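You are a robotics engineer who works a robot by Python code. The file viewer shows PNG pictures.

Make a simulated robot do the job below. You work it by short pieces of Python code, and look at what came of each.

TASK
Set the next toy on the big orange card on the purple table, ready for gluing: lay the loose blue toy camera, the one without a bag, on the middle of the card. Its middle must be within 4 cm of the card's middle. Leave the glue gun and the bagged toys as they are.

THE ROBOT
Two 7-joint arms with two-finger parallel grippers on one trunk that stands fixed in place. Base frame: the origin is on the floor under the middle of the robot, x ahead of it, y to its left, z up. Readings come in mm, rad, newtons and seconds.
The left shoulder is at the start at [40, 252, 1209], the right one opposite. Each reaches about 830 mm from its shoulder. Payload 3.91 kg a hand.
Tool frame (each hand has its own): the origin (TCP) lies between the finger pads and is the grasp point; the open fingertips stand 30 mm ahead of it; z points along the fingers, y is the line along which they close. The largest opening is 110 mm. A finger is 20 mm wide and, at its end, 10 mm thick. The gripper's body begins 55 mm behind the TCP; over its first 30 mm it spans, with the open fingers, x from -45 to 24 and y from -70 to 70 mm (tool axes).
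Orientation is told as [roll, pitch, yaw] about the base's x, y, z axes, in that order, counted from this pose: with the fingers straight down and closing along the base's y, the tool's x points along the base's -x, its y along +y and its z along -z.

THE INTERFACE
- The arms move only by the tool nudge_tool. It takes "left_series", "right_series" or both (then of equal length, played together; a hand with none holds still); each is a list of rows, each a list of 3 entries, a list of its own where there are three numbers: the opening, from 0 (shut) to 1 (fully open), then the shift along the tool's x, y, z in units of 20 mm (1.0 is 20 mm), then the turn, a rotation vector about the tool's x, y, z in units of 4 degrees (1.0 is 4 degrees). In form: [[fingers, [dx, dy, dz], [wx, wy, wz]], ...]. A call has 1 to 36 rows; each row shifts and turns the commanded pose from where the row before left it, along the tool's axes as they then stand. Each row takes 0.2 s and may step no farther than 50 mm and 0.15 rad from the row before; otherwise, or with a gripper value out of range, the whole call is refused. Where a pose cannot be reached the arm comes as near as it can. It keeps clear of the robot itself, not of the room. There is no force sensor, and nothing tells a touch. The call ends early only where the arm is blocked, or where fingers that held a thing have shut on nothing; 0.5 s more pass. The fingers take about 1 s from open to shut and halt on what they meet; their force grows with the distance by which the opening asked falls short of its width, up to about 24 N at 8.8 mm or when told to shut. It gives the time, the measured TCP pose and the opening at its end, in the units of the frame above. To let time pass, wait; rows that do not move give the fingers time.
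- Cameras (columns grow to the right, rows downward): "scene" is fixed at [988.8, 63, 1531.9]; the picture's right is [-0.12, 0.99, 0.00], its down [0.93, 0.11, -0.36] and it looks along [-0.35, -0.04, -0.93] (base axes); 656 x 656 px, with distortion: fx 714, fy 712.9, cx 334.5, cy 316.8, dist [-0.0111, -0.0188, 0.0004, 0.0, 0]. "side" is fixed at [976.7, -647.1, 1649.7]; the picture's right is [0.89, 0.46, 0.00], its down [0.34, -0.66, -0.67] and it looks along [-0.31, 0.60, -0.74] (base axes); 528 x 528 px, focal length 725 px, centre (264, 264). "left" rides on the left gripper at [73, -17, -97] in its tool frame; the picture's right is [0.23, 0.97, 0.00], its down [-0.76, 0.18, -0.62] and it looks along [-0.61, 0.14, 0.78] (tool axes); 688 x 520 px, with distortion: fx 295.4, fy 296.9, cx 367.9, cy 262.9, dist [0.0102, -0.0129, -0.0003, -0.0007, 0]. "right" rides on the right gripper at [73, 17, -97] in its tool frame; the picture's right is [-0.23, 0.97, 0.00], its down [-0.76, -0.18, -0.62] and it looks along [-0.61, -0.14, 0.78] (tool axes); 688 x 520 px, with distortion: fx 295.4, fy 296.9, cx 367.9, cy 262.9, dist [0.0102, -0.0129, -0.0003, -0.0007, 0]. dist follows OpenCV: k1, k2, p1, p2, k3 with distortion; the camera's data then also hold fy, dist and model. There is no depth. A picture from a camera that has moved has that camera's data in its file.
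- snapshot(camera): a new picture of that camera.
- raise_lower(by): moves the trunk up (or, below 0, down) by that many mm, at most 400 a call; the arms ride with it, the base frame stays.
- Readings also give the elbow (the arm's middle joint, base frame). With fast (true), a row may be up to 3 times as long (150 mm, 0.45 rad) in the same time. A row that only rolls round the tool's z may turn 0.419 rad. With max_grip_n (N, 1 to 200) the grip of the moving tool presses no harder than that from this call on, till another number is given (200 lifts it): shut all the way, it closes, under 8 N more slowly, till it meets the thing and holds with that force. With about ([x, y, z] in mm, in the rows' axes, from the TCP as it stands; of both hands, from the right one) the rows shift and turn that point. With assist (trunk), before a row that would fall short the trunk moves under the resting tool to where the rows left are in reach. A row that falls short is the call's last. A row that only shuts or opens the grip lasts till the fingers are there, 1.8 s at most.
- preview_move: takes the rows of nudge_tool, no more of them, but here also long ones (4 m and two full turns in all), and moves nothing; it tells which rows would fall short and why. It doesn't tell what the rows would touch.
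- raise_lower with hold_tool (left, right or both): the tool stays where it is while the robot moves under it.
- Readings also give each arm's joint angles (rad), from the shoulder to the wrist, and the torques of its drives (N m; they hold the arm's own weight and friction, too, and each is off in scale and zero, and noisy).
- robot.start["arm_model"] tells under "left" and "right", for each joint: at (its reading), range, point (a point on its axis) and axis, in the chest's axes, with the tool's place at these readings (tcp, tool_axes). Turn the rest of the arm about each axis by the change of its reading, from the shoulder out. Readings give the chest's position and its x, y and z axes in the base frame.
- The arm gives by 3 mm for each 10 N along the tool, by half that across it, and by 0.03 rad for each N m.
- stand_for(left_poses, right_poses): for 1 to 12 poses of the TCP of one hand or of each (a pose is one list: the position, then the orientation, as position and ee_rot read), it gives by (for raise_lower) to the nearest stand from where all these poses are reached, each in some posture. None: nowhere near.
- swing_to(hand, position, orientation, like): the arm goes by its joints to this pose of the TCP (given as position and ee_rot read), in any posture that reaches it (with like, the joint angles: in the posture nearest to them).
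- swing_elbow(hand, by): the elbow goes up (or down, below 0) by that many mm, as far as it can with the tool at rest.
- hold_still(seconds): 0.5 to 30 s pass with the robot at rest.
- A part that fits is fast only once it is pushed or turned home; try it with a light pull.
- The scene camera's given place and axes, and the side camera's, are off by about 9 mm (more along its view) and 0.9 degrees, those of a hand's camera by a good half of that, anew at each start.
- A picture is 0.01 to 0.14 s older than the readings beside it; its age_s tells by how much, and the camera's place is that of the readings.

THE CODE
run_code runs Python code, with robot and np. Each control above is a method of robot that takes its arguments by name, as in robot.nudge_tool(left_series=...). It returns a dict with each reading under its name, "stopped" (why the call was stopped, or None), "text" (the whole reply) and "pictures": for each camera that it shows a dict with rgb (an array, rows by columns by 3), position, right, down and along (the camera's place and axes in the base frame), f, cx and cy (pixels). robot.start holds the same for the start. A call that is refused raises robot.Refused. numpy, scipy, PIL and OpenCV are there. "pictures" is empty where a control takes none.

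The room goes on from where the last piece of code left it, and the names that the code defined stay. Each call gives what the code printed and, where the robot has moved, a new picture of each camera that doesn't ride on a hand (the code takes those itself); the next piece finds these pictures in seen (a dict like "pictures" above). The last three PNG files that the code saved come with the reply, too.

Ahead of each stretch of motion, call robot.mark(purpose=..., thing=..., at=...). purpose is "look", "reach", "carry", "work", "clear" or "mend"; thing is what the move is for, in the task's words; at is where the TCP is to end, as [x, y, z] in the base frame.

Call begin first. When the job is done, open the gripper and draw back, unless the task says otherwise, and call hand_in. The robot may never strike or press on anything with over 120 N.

Request:
begin()

```text
The code runs in /workdir/runs/start0.
clock: 0.0
left_position: [490.9, 301.8, 853.8]
left_ee_rot: [0.0, 0.0, 0.0]
left_finger_gap: 110.3
left_joint angles: [0.778, 0.358, -0.222, 1.634, 0.461, -2.0, 0.253]
left_joint torques: [14.73, 3.31, 3.31, 7.17, -0.06, -0.06, 0.05]
left_elbow: [205.7, 357.4, 940.8]
right_position: [543.7, -247.5, 904.0]
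right_ee_rot: [0.001, -0.002, 0.0]
right_finger_gap: 110.2
right_joint angles: [1.438, 0.656, -1.215, 1.459, 1.213, -1.597, 0.735]
right_joint torques: [19.49, 2.31, 7.91, 1.95, 0.11, 0.19, -0.1]
right_elbow: [296.3, -434.4, 1094.9]
trunk travel left (down, up): [-464.0, 50.0]
chest position: [21.3, -0.3, 1214.5]
chest axes: [[0.9499, -0.0002, -0.3125], [0.0002, 1.0, 0.0], [0.3125, -0.0001, 0.9499]]
at 0 s; pictures: scene, side
```

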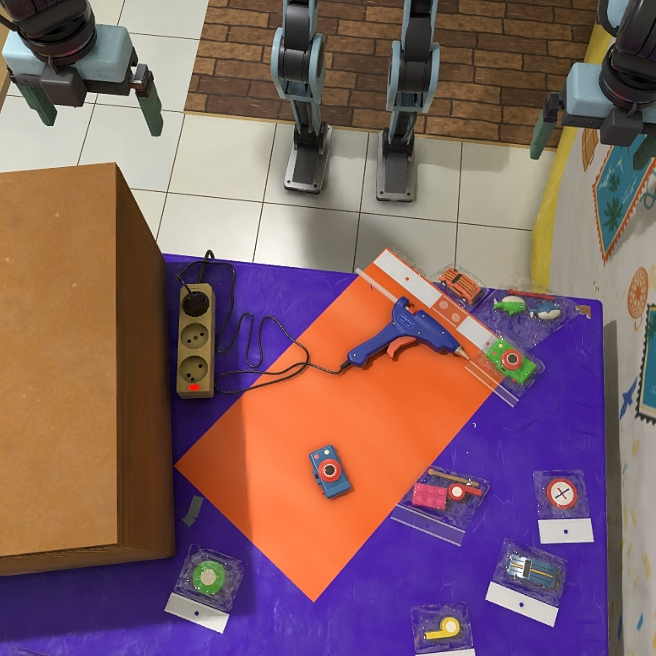

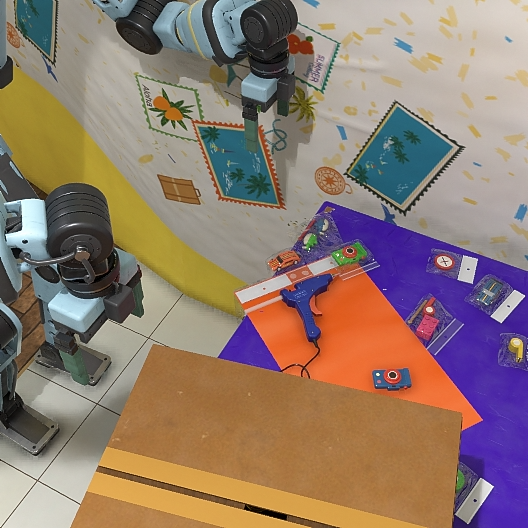

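```python
import cv2, json
from PIL import Image
S=robot.start
print(S.keys())
for k,v in S['pictures'].items():
    print(k,{a:(b if a!='rgb' else b.shape) for a,b in v.items()})
print(S['arm_model'])
sc=S['pictures']['scene']; sd=S['pictures']['side']
Image.fromarray(sc['rgb']).crop((150,220,570,640)).resize((1260,1260),Image.LANCZOS).save('a.png')
Image.fromarray(sd['rgb']).crop((200,190,528,480)).resize((1312,1160),Image.LANCZOS).save('b.png')
```

```text
dict_keys(['stopped', 'text', 'clock', 'left_position', 'left_ee_rot', 'left_finger_gap', 'left_joint angles', 'left_joint torques', 'left_elbow', 'right_position', 'right_ee_rot', 'right_finger_gap', 'right_joint angles', 'right_joint torques', 'right_elbow', 'trunk travel left (down, up)', 'chest position', 'chest axes', 'pictures', 'arm_model'])
scene {'position': array([ 988.8,   63. , 1531.9]), 'right': array([-0.1173,  0.9931,  0.    ]), 'down': array([ 0.9281,  0.1096, -0.356 ]), 'along': array([-0.3535, -0.0417, -0.9345]), 'f': 714.0, 'cx': 334.5, 'cy': 316.8, 'fy': 712.9, 'dist': array([-0.0111, -0.0188,  0.0004,  0.    ,  0.    ]), 'model': 'radial', 'age_s': 0.103, 'rgb': (656, 656, 3)}
right {'position': array([ 471.4, -231.4,  999.7]), 'right': array([2.282e-01, 9.736e-01, 4.000e-04]), 'down': array([ 0.7605, -0.1785,  0.6243]), 'along': array([ 0.608 , -0.1421, -0.7812]), 'f': 295.4, 'cx': 367.9, 'cy': 262.9, 'fy': 296.9, 'dist': array([ 0.0102, -0.0129, -0.0003, -0.0007,  0.    ]), 'model': 'radial', 'age_s': 0.016, 'rgb': (520, 688, 3)}
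left {'position': array([416.7, 285.9, 952.2]), 'right': array([-2.278e-01,  9.737e-01,  1.000e-04]), 'down': array([0.7616, 0.1782, 0.623 ]), 'along': array([ 0.6067,  0.142 , -0.7822]), 'f': 295.4, 'cx': 367.9, 'cy': 262.9, 'fy': 296.9, 'dist': array([ 0.0102, -0.0129, -0.0003, -0.0007,  0.    ]), 'model': 'radial', 'age_s': 0.034, 'rgb': (520, 688, 3)}
side {'position': array([ 976.7, -647.1, 1649.7]), 'right': array([0.8883, 0.4593, 0.    ]), 'down': array([ 0.3392, -0.6561, -0.6742]), 'along': array([-0.3096,  0.5989, -0.7386]), 'f': 725.3, 'cx': 264.0, 'cy': 264.0, 'age_s': 0.096, 'rgb': (528, 528, 3)}
{'left': {'at': [0.77929, 0.35797, -0.22183, 1.63276, 0.46042, -2.00067, 0.25237], 'range': [[-1.15192, 2.96706], [-0.40143, 2.56563], [-2.56563, 2.56563], [0.03491, 2.51327], [-2.86234, 2.86234], [-2.00713, 2.00713], [-3.00197, 3.00197]], 'point': [[20.0, 182.0, 0.0], [20.0, 252.0, 0.0], [85.7, 287.0, -66.5], [261.5, 362.4, -202.8], [352.0, 350.2, -155.7], [499.5, 302.7, -15.6], [516.6, 302.7, -67.8]], 'axis': [[0.0, -1.0, 0.0], [0.7114, 0.0, 0.7027], [-0.6582, -0.3503, 0.6664], [0.0837, -0.9137, -0.3977], [-0.706, 0.2273, -0.6708], [-0.2375, -0.9682, -0.0781], [-0.3123, 0.0, 0.95]], 'slides': [False, False, False, False, False, False, False], 'tcp': [558.8, 302.7, -196.0], 'tool_axes': [[-0.95, 0.0003, -0.3123], [0.0003, 1.0, 0.0001], [0.3123, 0.0, -0.95]]}, 'right': {'at': [1.43833, 0.65624, -1.21457, 1.45927, 1.21213, -1.59663, 0.73478], 'range': [[-1.15192, 2.96706], [-0.40143, 2.56563], [-2.56563, 2.56563], [0.03491, 2.51327], [-2.86234, 2.86234], [-2.00713, 2.00713], [-3.00197, 3.00197]], 'point': [[20.0, -182.0, 0.0], [20.0, -252.0, 0.0], [98.4, -312.9, -10.4], [299.8, -432.8, -26.7], [389.6, -387.6, -5.5], [535.1, -247.6, 48.1], [552.3, -247.6, -4.1]], 'axis':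 [[0.0, -1.0, 0.0], [-0.1321, 0.0, -0.9912], [0.7854, -0.6101, -0.1047], [-0.0871, -0.2763, 0.9571], [0.6964, 0.6701, 0.2568], [0.6364, -0.7421, 0.2104], [0.3135, -0.0003, -0.9496]], 'slides': [False, False, False, False, False, False, False], 'tcp': [594.6, -247.6, -132.3], 'tool_axes': [[-0.9496, 0.0001, -0.3135], [0.0002, 1.0, -0.0003], [0.3135, -0.0003, -0.9496]]}}
at 0 s; pictures: a.png, b.png
```

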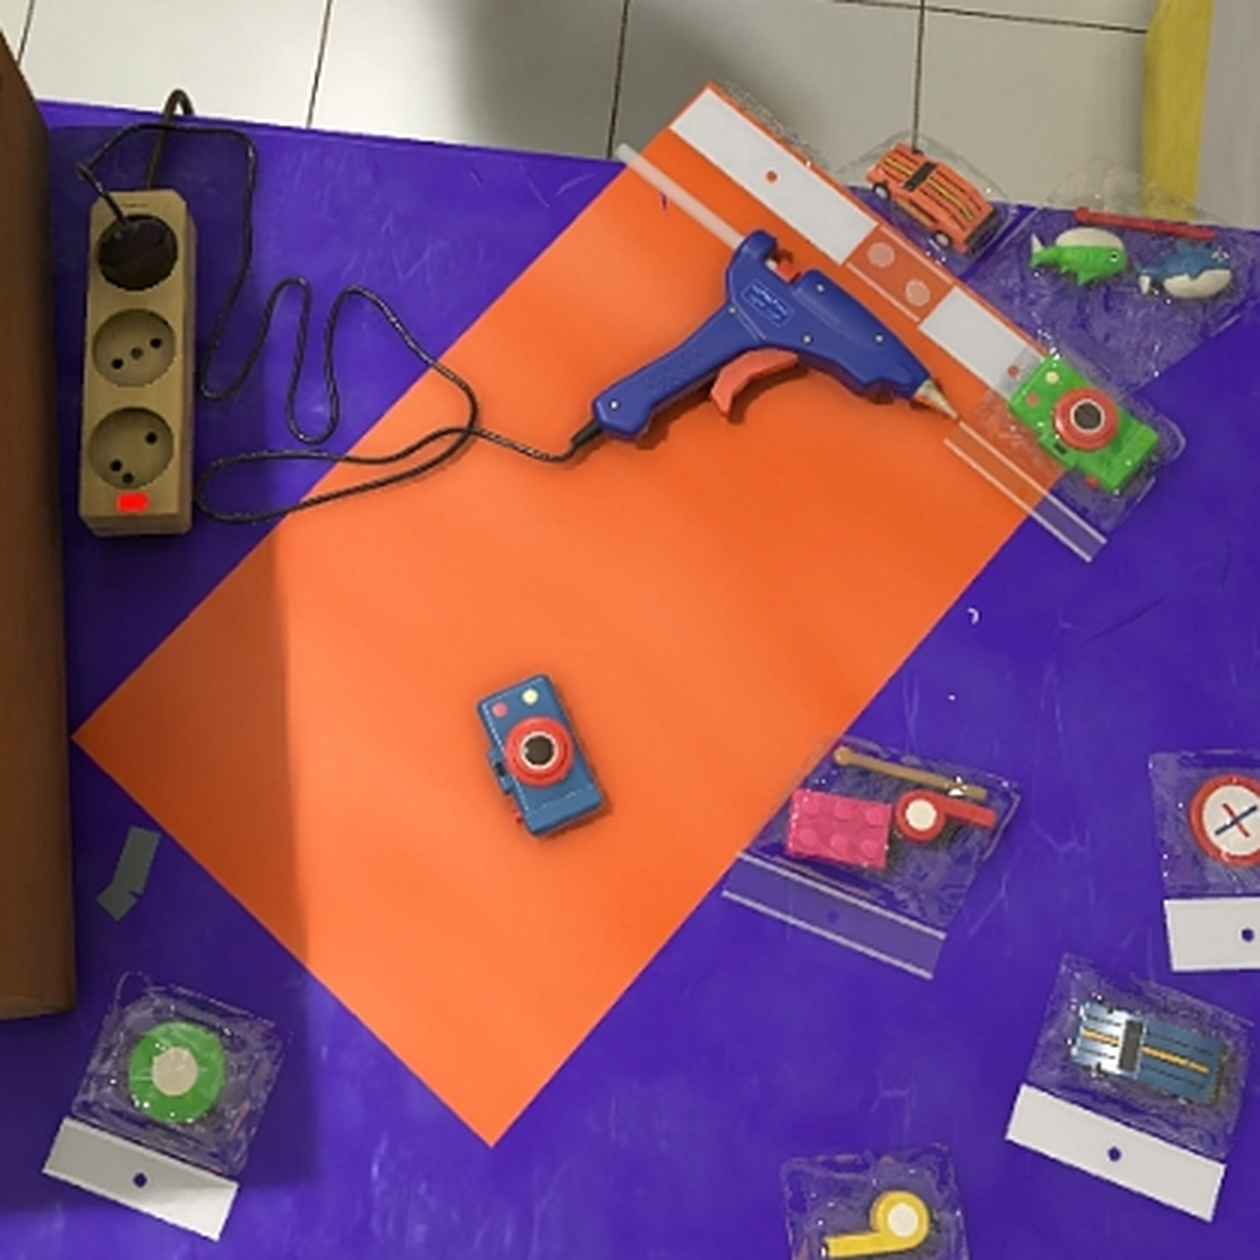

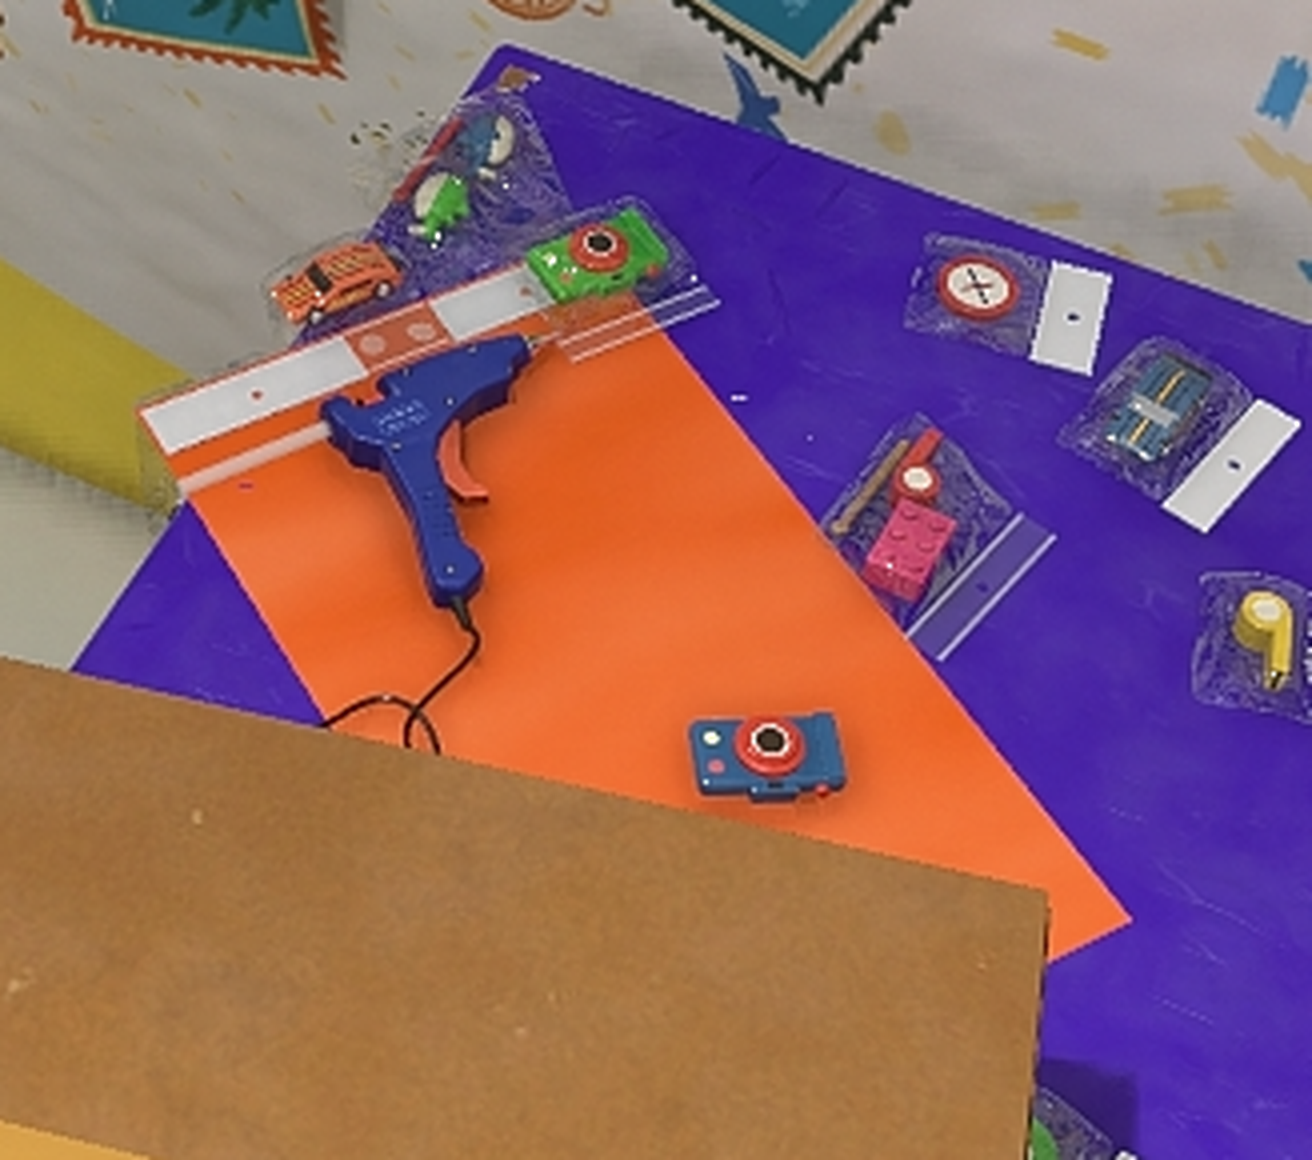

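```python
def ray(c,u,v):
    K=np.array([[c['f'],0,c['cx']],[0,c.get('fy',c['f']),c['cy']],[0,0,1.]])
    d=np.array(c.get('dist',np.zeros(5)),float)
    x,y=cv2.undistortPoints(np.array([[[u,v]]],float),K,d)[0,0]
    r=c['along']+x*c['right']+y*c['down']
    return np.array(c['position'],float), r/np.linalg.norm(r)
def tri(*obs):
    A=np.zeros((3,3));b=np.zeros(3);R=[]
    for c,u,v in obs:
        o,r=ray(c,u,v);M=np.eye(3)-np.outer(r,r);A+=M;b+=M@o;R.append((o,M))
    p=np.linalg.solve(A,b)
    return p.round(1),[round(float(np.linalg.norm(M@(p-o))),1) for o,M in R]
def onz(c,u,v,z):
    o,r=ray(c,u,v);return o+r*(z-o[2])/r[2]
def proj(c,p):
    K=np.array([[c['f'],0,c['cx']],[0,c.get('fy',c['f']),c['cy']],[0,0,1.]])
    d=np.array(c.get('dist',np.zeros(5)),float)
    q=np.array(p,float)-c['position'];q=np.array([q@c['right'],q@c['down'],q@c['along']])
    return cv2.projectPoints(q[None],np.zeros(3),np.zeros(3),K,d)[0][0,0]
A=lambda x,y:(sc,150+x/3-.33,220+y/3-.33)
B=lambda x,y:(sd,200+x/4-.375,190+y/4-.375)
for n,a,b in [('c_near',(710,81),(137,408)),('c_far',(492,1147),(1132,919)),('lens',(538,750),(771,739)),('hole',(771,177),(257,395)),('compasshole',(1247,935),(1073,317)),('carhole',(1114,1154),(1234,465)),('greenlens',(1085,415),(600,243)),('flash',(530,696),(711,738)),('red',(500,710),(716,766))]:
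    print(n,tri(A(*a),B(*b)))
print('box',tri((sc,116,163),(sd,153,344)),tri((sc,117,544),(sd,461,412)))
Image.fromarray(S['pictures']['left']['rgb']).resize((1376,1040),Image.LANCZOS).save('a.png')
Image.fromarray(S['pictures']['right']['rgb']).resize((1376,1040),Image.LANCZOS).save('b.png')
```

```text
c_near (array([539.4,  82.5, 643.7]), [1.6, 1.6])
c_far (array([1009.6,   40.6,  632.3]), [2.6, 2.6])
lens (array([856.4,  40.5, 653.3]), [1.0, 1.0])
hole (array([584.3, 114.4, 643.7]), [1.7, 1.7])
compasshole (array([896.6, 328.6, 648.1]), [2.4, 2.4])
carhole (array([984.9, 279.6, 643. ]), [3.4, 3.4])
greenlens (array([690.9, 253.9, 666.8]), [0.0, 0.0])
flash (array([833.6,  34.4, 646.3]), [0.8, 0.8])
red (array([840.5,  22.8, 646. ]), [0.6, 0.6])
box (array([ 594. , -217.4,  882.6]), [2.1, 2.1]) (array([ 976.6, -129.6,  880.9]), [0.9, 0.9])
at 0 s; pictures: a.png, b.png
```

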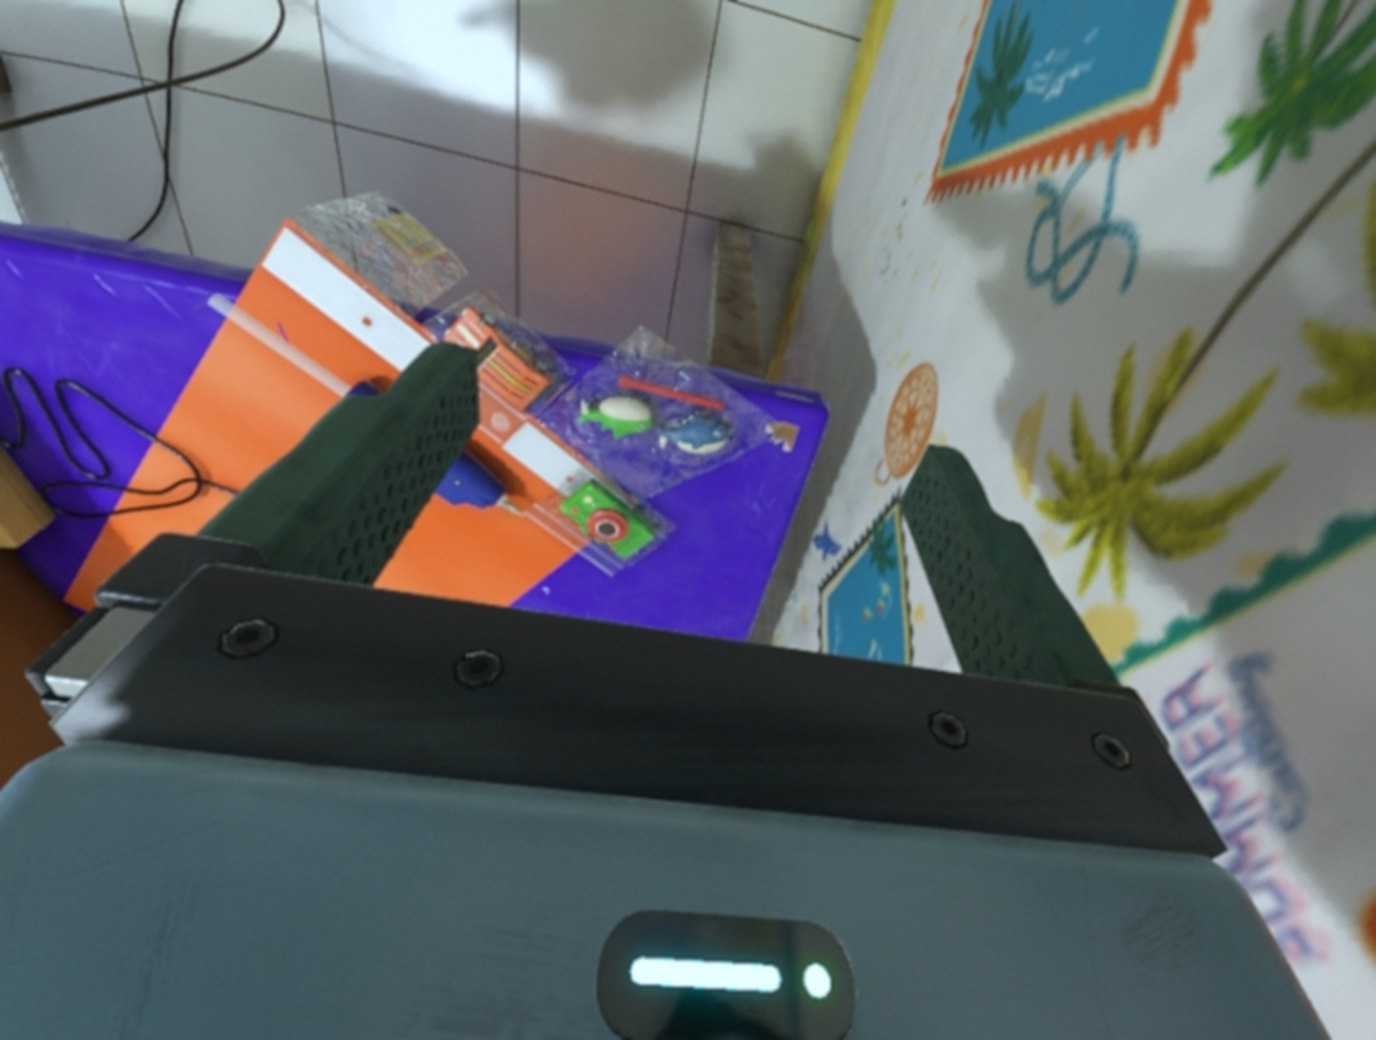

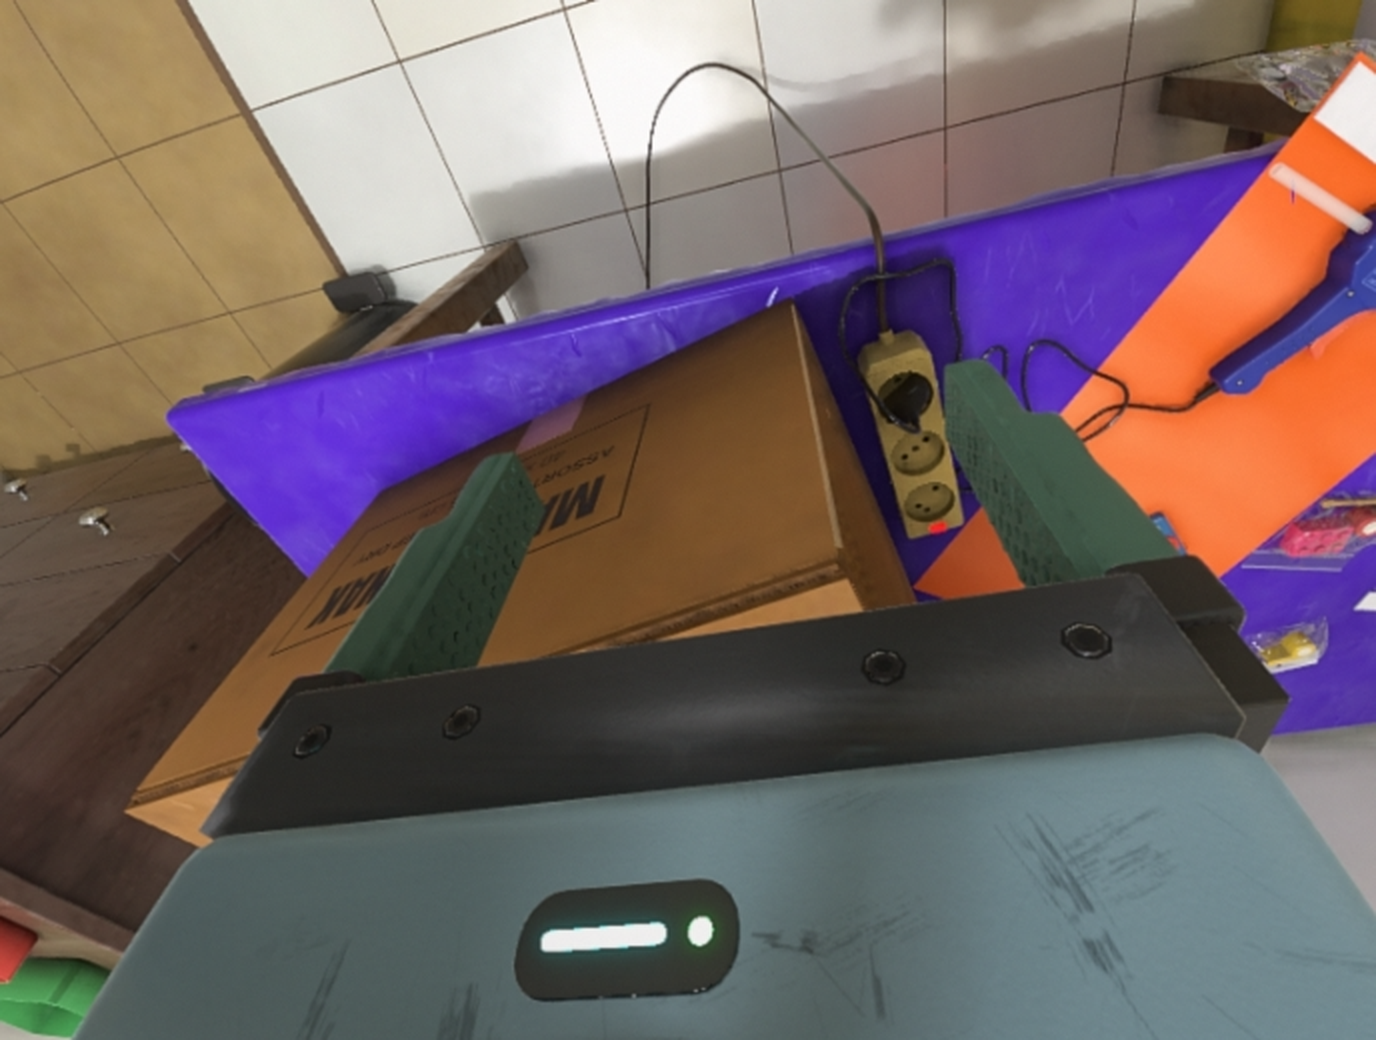

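```python
lc=S['pictures']['left'];rc=S['pictures']['right']
L=lambda x,y:(lc,x/2-.25,y/2-.25)
Rr=lambda x,y:(rc,x/2-.25,y/2-.25)
print('near',tri(A(710,81),B(137,408),L(287,219),Rr(1362,53)),tri(L(287,219),Rr(1362,53)))
print('hole',tri(A(771,177),B(257,395),L(367,321)),tri(A(771,177),L(367,321)))
print('left corner',tri(A(72,738),Rr(914,587)))
print('greenlens',tri(A(1085,415),B(600,243),L(606,529)))
print('red sw',tri(A(132,502),Rr(937,527)))
print('box',tri((sc,116,163),(sd,153,344),Rr(840,570)))
def inter(a,b,c,d):
    t=np.linalg.solve(np.array([b-a,c-d]).T[:2],(c-a)[:2]);return a+t[0]*(b-a)
for z in (630,638,645):
    c1=onz(*A(710,81),z);c2=onz(*A(72,738),z);c3=onz(*A(492,1147),z)
    c4=inter(c3,onz(*A(1028,515),z),c1,onz(*A(1030,338),z))
    print(z,c1.round(),c2.round(),c3.round(),c4.round(),((c1+c3)/2).round(1),((c2+c4)/2).round(1),[np.linalg.norm(a-b).round(1) for a,b in((c1,c2),(c2,c3),(c3,c4),(c4,c1))])
print('table edge',onz(sc,165,254,638),onz(sc,355,273,638),onz(sc,602,301,638),onz(sc,606,650,638),onz(*Rr(170,410),638))
print('box base',onz(*Rr(792,302),638),onz(*Rr(382,492),638),onz(sc,175,556,638))
for yaw in (0,0.45):
  for pitch in (0,-0.2,-0.4):
    print(yaw,pitch,robot.stand_for(left_poses=[[856,40,668,0,pitch,yaw],[775,61,668,0,pitch,yaw],[856,40,760,0,pitch,yaw]])['text'])
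Image.fromarray(sc['rgb']).crop((290,430,370,510)).resize((960,960),Image.BICUBIC).save('a.png')
Image.fromarray(sd['rgb']).crop((360,350,424,410)).resize((1024,960),Image.BICUBIC).save('b.png')
```

```text
near (array([534.2,  83.4, 629. ]), [0.8, 8.5, 4.3, 8.9]) (array([536.3,  79.2, 621.4]), [3.7, 3.7])
hole (array([577.5, 117.8, 632. ]), [4.1, 5.1, 4.5]) (array([576.9, 114.3, 624.8]), [1.2, 1.2])
left corner (array([ 869.3, -158.9,  620. ]), [2.6, 2.6])
greenlens (array([682.8, 261.1, 647.4]), [3.0, 8.7, 7.0])
red sw (array([ 773.7, -145.3,  654.4]), [3.1, 3.1])
box (array([ 591. , -221.5,  877.9]), [2.8, 6.5, 7.6])
630 [534.  83. 630.] [ 870. -154.  630.] [1007.   41.  630.] [674. 276. 630.] [770.7  61.6 630. ] [771.7  61.2 630. ] [np.float64(410.7), np.float64(238.1), np.float64(408.5), np.float64(238.6)]
638 [538.  83. 638.] [ 871. -152.  638.] [1007.   41.  638.] [676. 275. 638.] [772.6  61.6 638. ] [773.6  61.2 638. ] [np.float64(407.0), np.float64(236.0), np.float64(404.9), np.float64(236.5)]
645 [542.  82. 645.] [ 872. -150.  645.] [1007.   41.  645.] [679. 273. 645.] [774.3  61.6 645. ] [775.3  61.2 645. ] [np.float64(403.8), np.float64(234.1), np.float64(401.7), np.float64(234.7)]
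table edge [ 585.47154878 -221.39789833  638.        ] [583.39478843  43.49030529 638.        ] [585.35161792 380.0670839  638.        ] [1019.61537186  379.24998121  638.        ] [ 567.6401745  -647.74855281  638.        ]
box base [ 593.31173567 -225.35263629  638.        ] [ 660.75221761 -547.2769226   638.        ] [ 975.85992418 -129.62351181  638.        ]
0 0 by: None
0 -0.2 by: None
0 -0.4 by: None
0.45 0 by: None
0.45 -0.2 by: None
0.45 -0.4 by: None
at 0 s; pictures: scene, side, a.png, b.png
```

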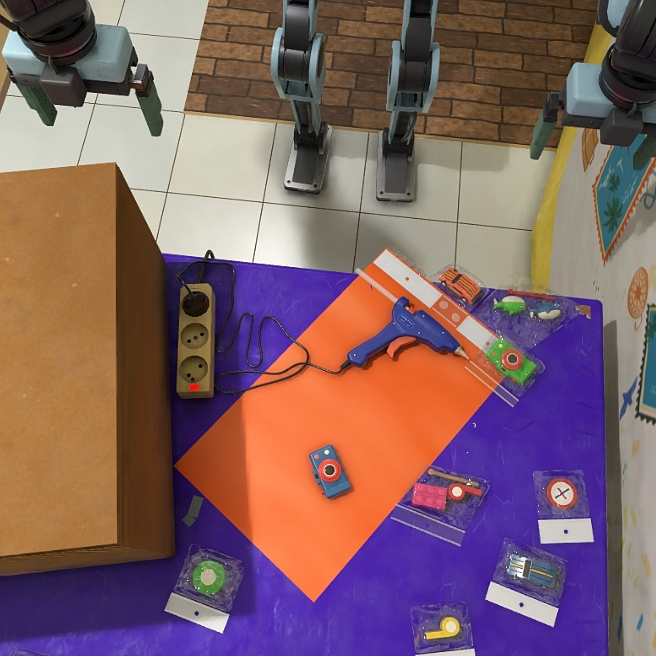

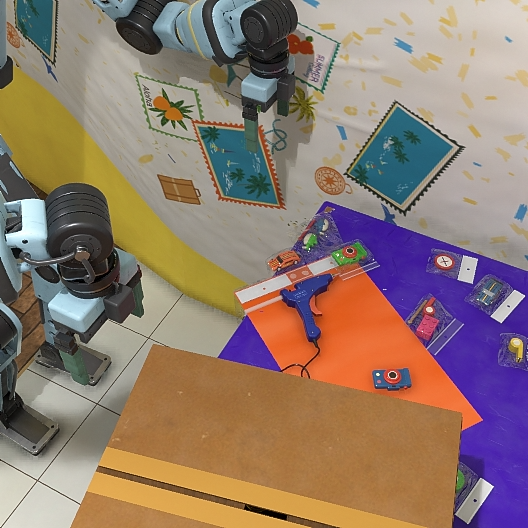

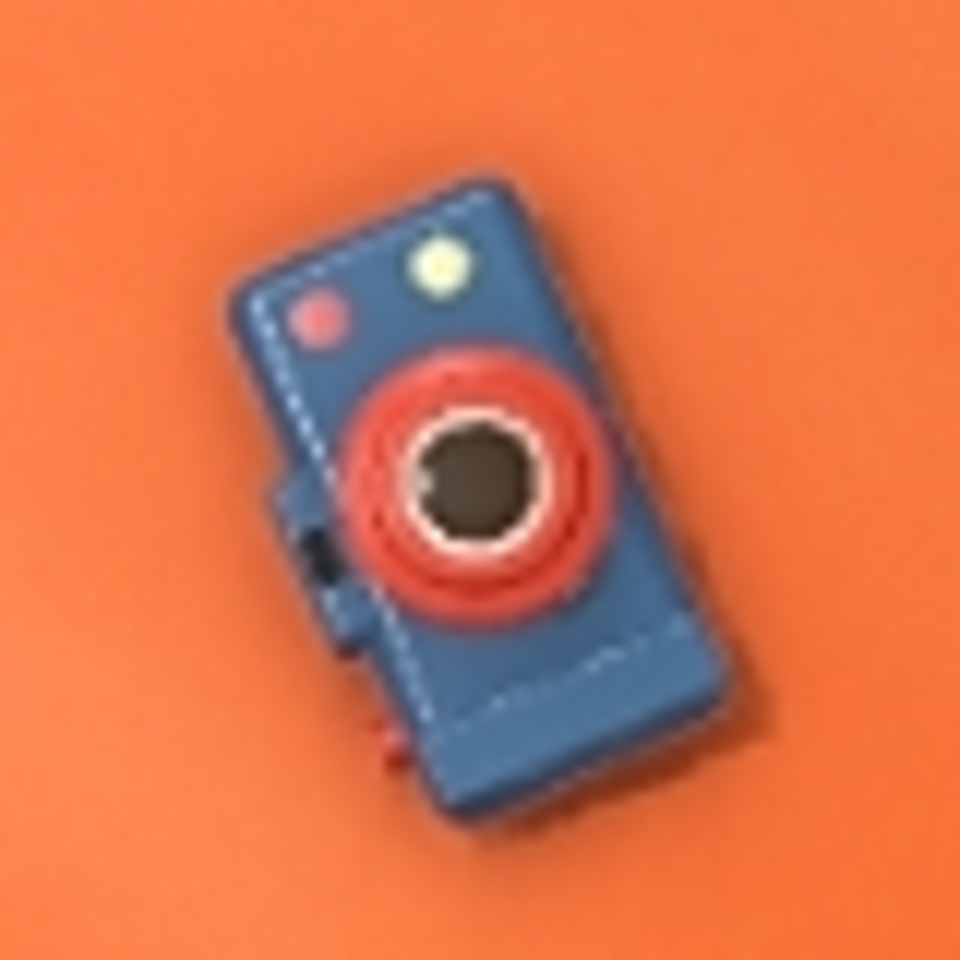

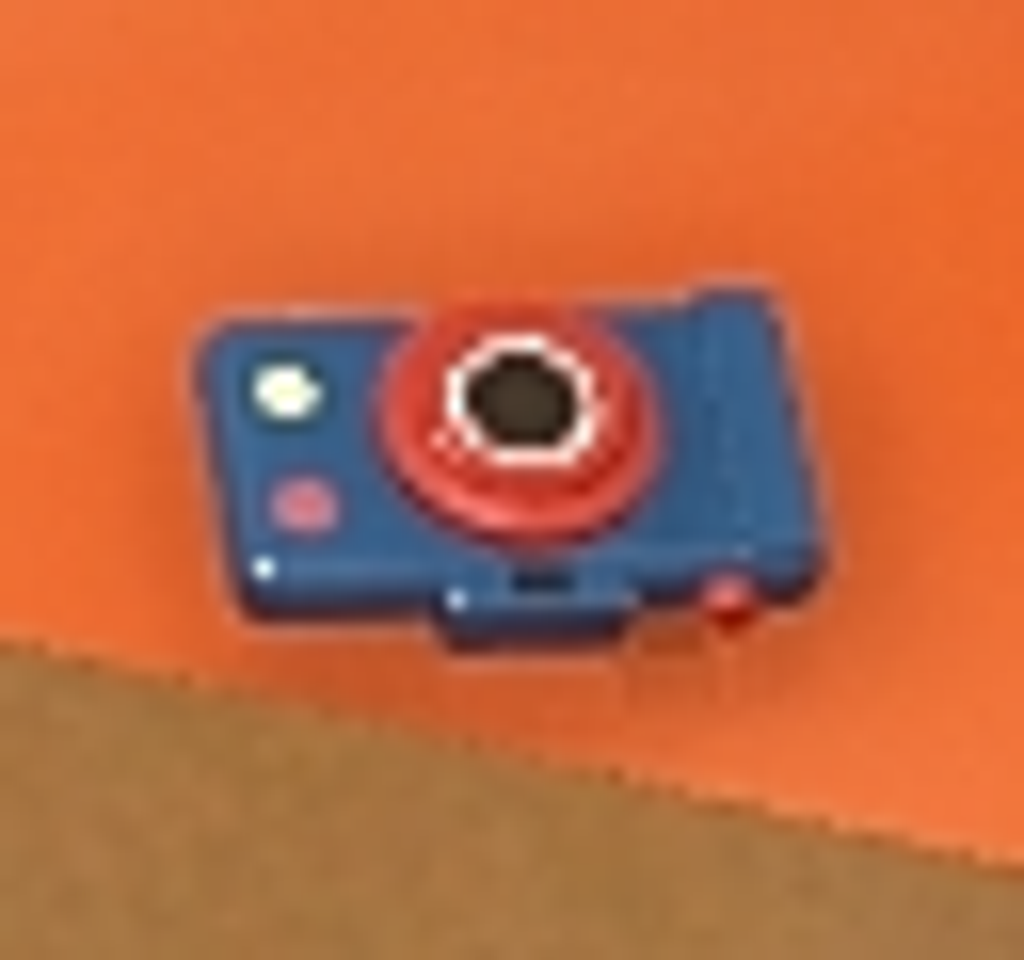

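```python
import time
t=time.time()
for hand in ('left','right'):
  for yaw in (0.55,0,-0.5,-1.0):
    out=[]
    for pitch in (0,-0.3,-0.45,-0.6,-0.75,-0.9):
      r=robot.stand_for(**{hand+'_poses':[[856,40,655,0,pitch,yaw]]})
      out.append((pitch,r.get('by')))
    print(hand,yaw,out)
print(time.time()-t)
C=lambda x,y:(sc,290+x/12-.46,430+y/12-.46)
P=[onz(*C(*p),642) for p in((215,285),(505,160),(745,690),(450,815))]
print(np.round(P,1),np.mean(P,0))
for a,b in((0,3),(1,2),(0,1),(3,2)):
    d=P[b]-P[a];print(np.linalg.norm(d),np.arctan2(d[1],d[0]))
```

```text
left 0.55 [(0, None), (-0.3, None), (-0.45, None), (-0.6, None), (-0.75, None), (-0.9, None)]
left 0 [(0, None), (-0.3, None), (-0.45, None), (-0.6, None), (-0.75, None), (-0.9, -400.0)]
left -0.5 [(0, None), (-0.3, None), (-0.45, None), (-0.6, None), (-0.75, None), (-0.9, -400.0)]
left -1.0 [(0, None), (-0.3, None), (-0.45, None), (-0.6, None), (-0.75, None), (-0.9, None)]
right 0.55 [(0, None), (-0.3, None), (-0.45, None), (-0.6, None), (-0.75, None), (-0.9, None)]
right 0 [(0, None), (-0.3, None), (-0.45, None), (-0.6, None), (-0.75, None), (-0.9, None)]
right -0.5 [(0, None), (-0.3, None), (-0.45, None), (-0.6, None), (-0.75, None), (-0.9, None)]
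right -1.0 [(0, None), (-0.3, None), (-0.45, None), (-0.6, None), (-0.75, None), (-0.9, None)]
5.403376817703247
[[836.7  11.2 642. ]
 [820.3  39.5 642. ]
 [871.3  70.3 642. ]
 [887.2  41.9 642. ]] [853.89682931  40.72571728 642.        ]
59.071914123984875 0.5460778074971606
59.566842529487445 0.5421257910321272
32.7300348148661 2.0973108055691
32.50817370506529 2.081961026237015
at 0 s; pictures: scene, side
```

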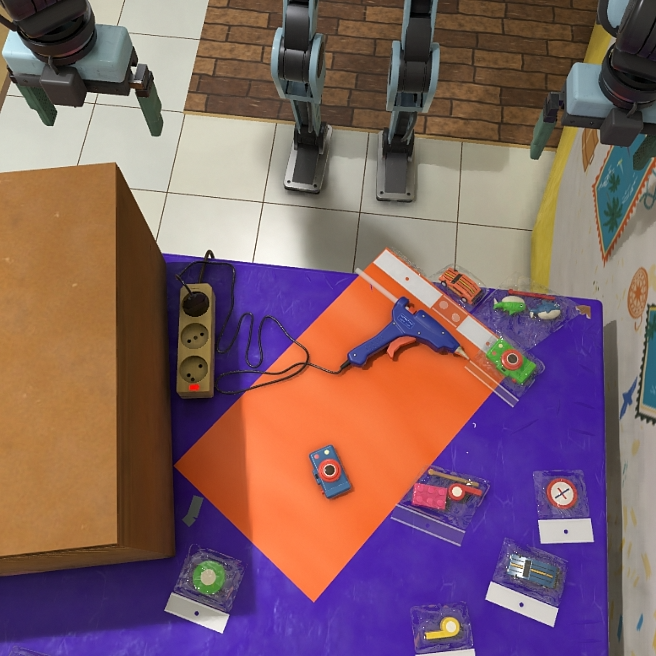

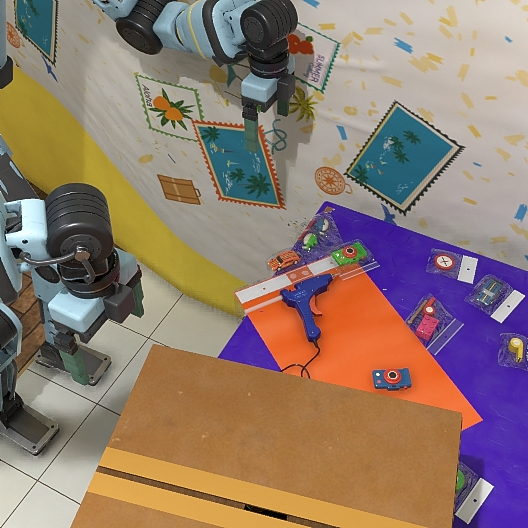

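```python
print('wall base',onz(sc,531,250,0),onz(sc,550,175,0),onz(sc,598,20,0),onz(*L(868,5),0),onz(*L(800,250),0),onz(sd,240,316,0),onz(sd,140,268,0),onz(sd,30,180,0))
print('wall pts',tri((sc,606,261),(sd,284,209)),tri((sc,637,290),(sd,331,181),L(912,420)),tri((sd,284,209),L(928,200)))
from scipy.spatial.transform import Rotation as Rot
R0=np.diag([-1.,1,-1])
def RR(rpy): return Rot.from_euler('xyz',rpy).as_matrix()@R0
def rpy(R): return Rot.from_matrix(R@R0.T).as_euler('xyz')
# envelope: horizontal tool ahead of the right shoulder
for z in (1200,1100,1000,900,800,750,700,600,500):
    lo,hi=700,1100;best=None
    for i in range(7):
        m=(lo+hi)/2
        r=robot.stand_for(right_poses=[[m,-252,z-190*np.cos(1.0),0,-1.0,0]])['by']
        if r is None: hi=m
        else: lo=m;best=r
    print(z,'wrist x',round(lo-190*np.sin(1.0)),best)
```

```text
wall base [184.8203052  439.79998484   0.        ] [-29.44304719 483.03198098   0.        ] [-543.77080987  611.04885135    0.        ] [335.94731222 431.50254717   0.        ] [619.70990064 431.8101131    0.        ] [3.17029006e+02 4.77937748e+02 2.27373675e-13] [-44.68977734 501.32350939   0.        ] [-610.44536545  668.38778351    0.        ]
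wall pts (array([473.4, 422.4, 538.3]), [0.8, 0.8]) (array([565.4, 431.2, 640.9]), [4.3, 12.4, 8.8]) (array([465.3, 426.7, 527.3]), [6.6, 6.6])
1200 wrist x 671 -100.0
1100 wrist x 687 -200.0
1000 wrist x 715 -400.0
900 wrist x 743 -400.0
800 wrist x 753 -400.0
750 wrist x 749 -400.0
700 wrist x 746 -400.0
600 wrist x 721 -400.0
500 wrist x 678 -400.0
at 0 s; pictures: scene, side
```

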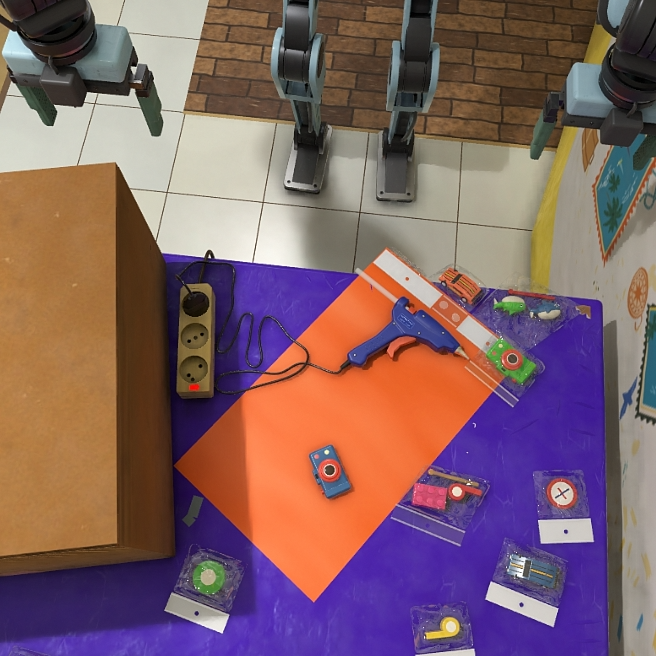

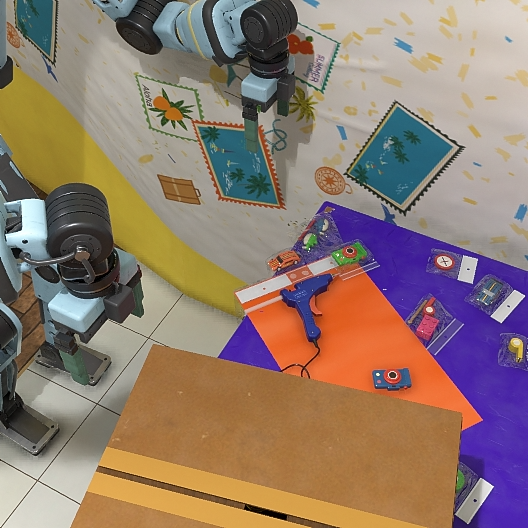

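```python
Fz=np.diag([-1.,-1,1])
for hand,yaw in (('right',0.544),('right',0.4),('left',0.544),('left',-1.03)):
  for flip in (0,1):
    out=[]
    for pitch in (-0.5,-0.6,-0.7,-0.8,-0.9,-1.0,-1.1,-1.2):
      R=RR([0,pitch,yaw])
      if flip:R=R@Fz
      tip=np.array([854,41,630+3+10*np.sin(-pitch)])
      p=tip-27*R[:,2]
      r=robot.stand_for(**{hand+'_poses':[list(p)+list(rpy(R))]})
      out.append((pitch,r.get('by')))
    print(hand,yaw,flip,out)
```

```text
right 0.544 0 [(-0.5, None), (-0.6, None), (-0.7, None), (-0.8, None), (-0.9, -400.0), (-1.0, -400.0), (-1.1, -400.0), (-1.2, -400.0)]
right 0.544 1 [(-0.5, None), (-0.6, None), (-0.7, None), (-0.8, None), (-0.9, -400.0), (-1.0, -400.0), (-1.1, -400.0), (-1.2, -400.0)]
right 0.4 0 [(-0.5, None), (-0.6, None), (-0.7, None), (-0.8, None), (-0.9, -400.0), (-1.0, -400.0), (-1.1, -400.0), (-1.2, -400.0)]
right 0.4 1 [(-0.5, None), (-0.6, None), (-0.7, None), (-0.8, None), (-0.9, -400.0), (-1.0, -400.0), (-1.1, -400.0), (-1.2, -400.0)]
left 0.544 0 [(-0.5, None), (-0.6, None), (-0.7, None), (-0.8, None), (-0.9, None), (-1.0, None), (-1.1, None), (-1.2, None)]
left 0.544 1 [(-0.5, None), (-0.6, None), (-0.7, None), (-0.8, None), (-0.9, None), (-1.0, None), (-1.1, None), (-1.2, None)]
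left -1.03 0 [(-0.5, None), (-0.6, None), (-0.7, None), (-0.8, None), (-0.9, None), (-1.0, None), (-1.1, None), (-1.2, None)]
left -1.03 1 [(-0.5, None), (-0.6, None), (-0.7, None), (-0.8, None), (-0.9, None), (-1.0, None), (-1.1, None), (-1.2, None)]
at 0 s; pictures: scene, side
```

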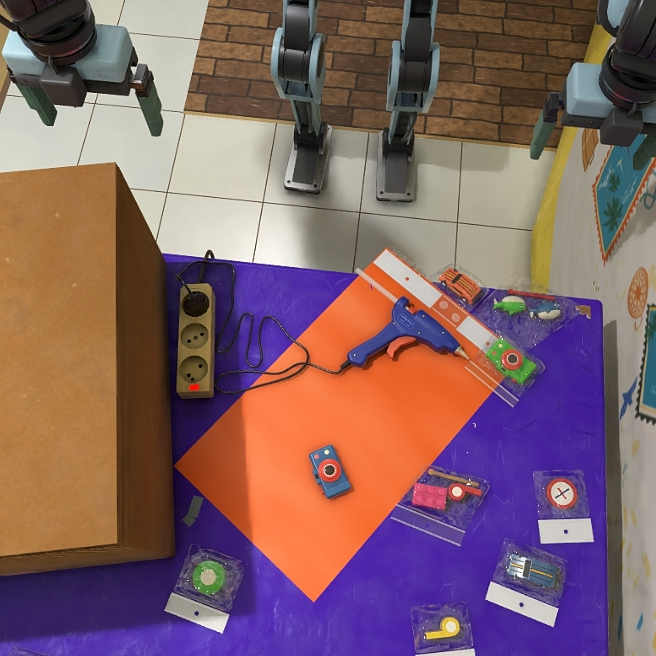

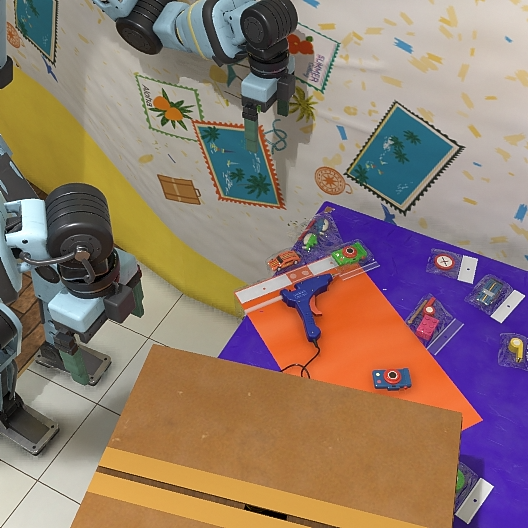

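```python
AM=S['arm_model']
def fk(hand,q):
    m=AM[hand];R=np.eye(3);t=np.zeros(3);pts=[];axs=[]
    for i in range(7):
        p=np.array(m['point'][i]);a=np.array(m['axis'][i]);a=a/np.linalg.norm(a)
        pts.append(R@p+t);axs.append(R@a)
        Ri=Rot.from_rotvec(a*(q[i]-m['at'][i])).as_matrix()
        t=t+R@(p-Ri@p);R=R@Ri
    return R@np.array(m['tcp'])+t,R@np.array(m['tool_axes']).T,np.array(pts),np.array(axs)
def ik(hand,q,p,Rt,cp,cR,n=30):
    q=np.array(q,float);rg=np.array(AM[hand]['range'])
    p=cR.T@(p-cp);Rt=cR.T@Rt
    for _ in range(n):
        x,R,pts,axs=fk(hand,q)
        e=np.r_[(p-x)/1000,0.3*Rot.from_matrix(Rt@R.T).as_rotvec()]
        if np.linalg.norm(e)<1e-4:break
        J=np.vstack([np.cross(axs,(x-pts)/1000).T,0.3*axs.T])
        q=np.clip(q+J.T@np.linalg.solve(J@J.T+1e-4*np.eye(6),e),rg[:,0],rg[:,1])
    return q,np.linalg.norm(e)*1000,(cR@fk(hand,q)[2].T).T+cp
def chest(d):  # rough guess
    f=d/464
    return np.array([21+95*f**1.6,0,1214.5-d-8*f]),Rot.from_euler('y',0.318+0.3*f).as_matrix()
def ease(n):
    s=np.arange(1,n+1)/n
    return 0.35*s+0.65*(3*s*s-2*s**3)
def bez(P,s):
    P=[np.array(p,float) for p in P]
    while len(P)>1:P=[a*(1-s)+b*s for a,b in zip(P,P[1:])]
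    return P[0]
def path(P,Ra,Rb,n):
    w=Rot.from_matrix(Ra.T@Rb).as_rotvec()
    return [(bez(P,s),Ra@Rot.from_rotvec(w*s).as_matrix()) for s in ease(n)]
def rows(p,R,poses,g):
    out=[];g=np.broadcast_to(g,len(poses))
    for (p1,R1),gi in zip(poses,g):
        out.append([float(gi),[float(v) for v in R.T@(p1-p)/20],[float(v) for v in Rot.from_matrix(R.T@R1).as_rotvec()/np.radians(4)]])
        p,R=p1,R1
    return out
pl,Rl=np.array(S['left_position']),RR(S['left_ee_rot'])
pr,Rr0=np.array(S['right_position']),RR(S['right_ee_rot'])
Rg=RR([0,-0.87,0.544])
n=12
PR=path([pr,[545,-90,915],[680,-25,904]],Rr0,Rg,n)
Rl1=RR([0,-0.9,0])
PL=path([pl,[590,260,930]],Rl,Rl1,n)
rr=rows(pr,Rr0,PR,np.linspace(1,0.68,n));rl=rows(pl,Rl,PL,1.0)
r=robot.preview_move(left_series=rl,right_series=rr);print(r['text'],r.keys())
for hand,PP in(('left',PL),('right',PR)):
    q=S[hand+'_joint angles'];cp,cR=chest(0)
    for p,R in PP:
        q,e,pts=ik(hand,q,p,R,cp,cR)
        print(hand,p.round(),round(e,1),pts[3].round(),pts[5].round(),q.round(2),(p+R@[0,-65,30]).round(),(p+R@[-45,-70,-55]).round())
    for d in range(16,465,16):
        cp,cR=chest(d)
        q,e,pts=ik(hand,q,p-[0,0,min(d,150)],R,cp,cR)
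        if d%64==16:print('  d',d,round(e,1),pts[3].round(),pts[5].round(),q.round(2))
Image.fromarray(sd['rgb']).crop((0,170,180,400)).resize((900,1150),Image.BICUBIC).save('a.png')
Image.fromarray(sd['rgb']).crop((90,0,330,170)).resize((1200,850),Image.BICUBIC).save('b.png')
Image.fromarray(np.hstack([sc['rgb'][:170,:180],sc['rgb'][:170,510:]])).resize((326*5,850),Image.BICUBIC).save('c.png')
```

```text
every row is in reach dict_keys(['stopped', 'text', 'every row is in reach', 'pictures'])
left [495. 300. 857.] 0.0 [205. 362. 939.] [ 488.  300. 1047.] [ 0.78  0.36 -0.22  1.65  0.45 -1.98  0.26] [496. 235. 827.] [538. 230. 914.]
left [501. 297. 862.] 0.0 [203. 362. 938.] [ 483.  297. 1051.] [ 0.77  0.36 -0.22  1.68  0.44 -1.94  0.26] [504. 232. 832.] [541. 227. 921.]
left [510. 294. 868.] 0.0 [201. 362. 937.] [ 477.  294. 1055.] [ 0.76  0.36 -0.22  1.71  0.42 -1.89  0.27] [515. 229. 839.] [545. 224. 930.]
left [519. 290. 876.] 0.0 [198. 361. 935.] [ 471.  290. 1059.] [ 0.75  0.35 -0.22  1.75  0.39 -1.83  0.27] [527. 225. 847.] [549. 220. 940.]
left [530. 285. 884.] 0.0 [194. 360. 932.] [ 464.  285. 1062.] [ 0.74  0.35 -0.22  1.78  0.36 -1.76  0.28] [540. 220. 855.] [553. 215. 951.]
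left [540. 281. 892.] 0.0 [191. 359. 930.] [ 458.  281. 1063.] [ 0.72  0.35 -0.22  1.81  0.33 -1.67  0.29] [553. 216. 865.] [557. 211. 961.]
left [551. 276. 900.] 0.0 [187. 357. 927.] [ 452.  276. 1062.] [ 0.71  0.34 -0.23  1.83  0.29 -1.59  0.29] [567. 211. 875.] [561. 206. 971.]
left [562. 272. 908.] 0.0 [183. 355. 925.] [ 448.  272. 1060.] [ 0.69  0.34 -0.23  1.85  0.25 -1.5   0.3 ] [580. 207. 884.] [565. 202. 979.]
left [571. 268. 916.] 0.0 [180. 353. 922.] [ 445.  268. 1057.] [ 0.68  0.33 -0.23  1.86  0.22 -1.42  0.31] [591. 203. 893.] [568. 198. 987.]
left [579. 264. 922.] 0.0 [178. 351. 920.] [ 443.  264. 1054.] [ 0.67  0.32 -0.24  1.86  0.18 -1.34  0.32] [601. 199. 901.] [571. 194. 992.]
left [586. 262. 927.] 0.0 [176. 349. 919.] [ 442.  262. 1050.] [ 0.67  0.32 -0.24  1.86  0.15 -1.28  0.32] [609. 197. 907.] [573. 192. 997.]
left [590. 260. 930.] 0.0 [175. 347. 918.] [ 441.  260. 1048.] [ 0.66  0.31 -0.24  1.86  0.13 -1.24  0.33] [613. 195. 911.] [575. 190. 999.]
  d 16 0.0 [176. 347. 901.] [ 441.  260. 1032.] [ 0.67  0.31 -0.24  1.86  0.13 -1.24  0.33]
  d 80 0.0 [177. 347. 834.] [441. 260. 968.] [ 0.7   0.31 -0.24  1.88  0.13 -1.26  0.33]
  d 144 0.0 [180. 348. 766.] [441. 260. 904.] [ 0.72  0.31 -0.23  1.92  0.13 -1.27  0.33]
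  d 208 0.0 [213. 352. 712.] [441. 260. 898.] [ 0.84  0.32 -0.21  2.03  0.17 -1.46  0.32]
  d 272 0.0 [260. 352. 666.] [441. 260. 898.] [ 1.    0.32 -0.19  2.13  0.22 -1.67  0.32]
  d 336 0.0 [315. 349. 631.] [441. 260. 898.] [ 1.2   0.31 -0.17  2.19  0.27 -1.88  0.33]
  d 400 4.0 [366. 390. 628.] [441. 260. 898.] [ 1.47  0.45 -0.26  2.2   0.48 -2.01  0.52]
  d 464 0.1 [393. 448. 658.] [441. 260. 898.] [ 1.82  0.67 -0.47  2.17  0.82 -2.01  0.79]
right [ 544. -234.  905.] 0.0 [ 298. -432. 1094.] [ 537. -237. 1095.] [ 1.43  0.65 -1.22  1.5   1.19 -1.57  0.75] [ 547. -299.  874.] [ 588. -304.  961.]
right [ 545. -215.  906.] 0.0 [ 299. -427. 1091.] [ 528. -220. 1095.] [ 1.43  0.64 -1.22  1.54  1.16 -1.54  0.77] [ 552. -279.  875.] [ 589. -284.  963.]
right [ 549. -191.  907.] 0.0 [ 302. -421. 1088.] [ 519. -201. 1095.] [ 1.42  0.61 -1.23  1.57  1.1  -1.49  0.79] [ 560. -254.  875.] [ 591. -260.  966.]
right [ 555. -165.  908.] 0.0 [ 306. -412. 1083.] [ 511. -181. 1092.] [ 1.42  0.58 -1.23  1.6   1.04 -1.43  0.79] [ 572. -227.  876.] [ 596. -233.  969.]
right [ 565. -139.  909.] 0.0 [ 310. -401. 1079.] [ 505. -162. 1088.] [ 1.41  0.55 -1.25  1.6   0.97 -1.36  0.79] [ 588. -198.  877.] [ 604. -206.  972.]
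right [ 578. -113.  910.] 0.0 [ 314. -388. 1074.] [ 504. -145. 1081.] [ 1.4   0.51 -1.26  1.58  0.9  -1.27  0.77] [ 608. -171.  878.] [ 615. -180.  974.]
right [595. -90. 909.] 0.0 [ 318. -375. 1070.] [ 507. -130. 1073.] [ 1.4   0.46 -1.27  1.54  0.83 -1.18  0.74] [ 630. -145.  880.] [ 629. -156.  975.]
right [614. -70. 908.] 0.0 [ 322. -361. 1066.] [ 514. -119. 1062.] [ 1.39  0.42 -1.27  1.48  0.77 -1.07  0.69] [ 654. -122.  881.] [ 646. -136.  976.]
right [634. -53. 907.] 0.0 [ 325. -347. 1062.] [ 525. -111. 1052.] [ 1.39  0.37 -1.28  1.4   0.73 -0.96  0.64] [ 679. -102.  882.] [ 664. -119.  976.]
right [653. -40. 906.] 0.0 [ 329. -333. 1061.] [ 536. -105. 1041.] [ 1.39  0.33 -1.28  1.31  0.71 -0.85  0.58] [702. -87. 883.] [ 681. -106.  975.]
right [669. -31. 905.] 0.0 [ 332. -321. 1060.] [ 548. -102. 1032.] [ 1.39  0.29 -1.28  1.23  0.71 -0.76  0.53] [721. -76. 884.] [695. -97. 974.]
right [680. -25. 904.] 0.0 [ 334. -312. 1060.] [ 556. -100. 1027.] [ 1.4   0.27 -1.29  1.17  0.72 -0.69  0.48] [733. -69. 885.] [705. -92. 974.]
  d 16 0.0 [ 334. -312. 1043.] [ 556. -100. 1011.] [ 1.4   0.27 -1.28  1.17  0.71 -0.7   0.48]
  d 80 0.0 [ 337. -316.  975.] [ 556. -100.  947.] [ 1.44  0.28 -1.27  1.2   0.69 -0.72  0.5 ]
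  d 144 0.0 [ 342. -321.  905.] [ 556. -100.  883.] [ 1.46  0.3  -1.26  1.25  0.66 -0.74  0.52]
  d 208 0.0 [ 359. -337.  859.] [ 556. -100.  877.] [ 1.56  0.34 -1.22  1.41  0.7  -0.89  0.55]
  d 272 0.0 [ 380. -347.  818.] [ 556. -100.  877.] [ 1.68  0.37 -1.17  1.53  0.75 -1.04  0.57]
  d 336 0.0 [ 403. -351.  781.] [ 556. -100.  877.] [ 1.8   0.38 -1.11  1.62  0.82 -1.18  0.59]
  d 400 0.0 [ 428. -349.  746.] [ 556. -100.  877.] [ 1.94  0.37 -1.05  1.67  0.9  -1.31  0.61]
  d 464 0.0 [ 454. -343.  715.] [ 556. -100.  877.] [ 2.09  0.35 -0.99  1.68  0.98 -1.43  0.62]
at 0 s; pictures: scene, side, a.png, b.png, c.png
```

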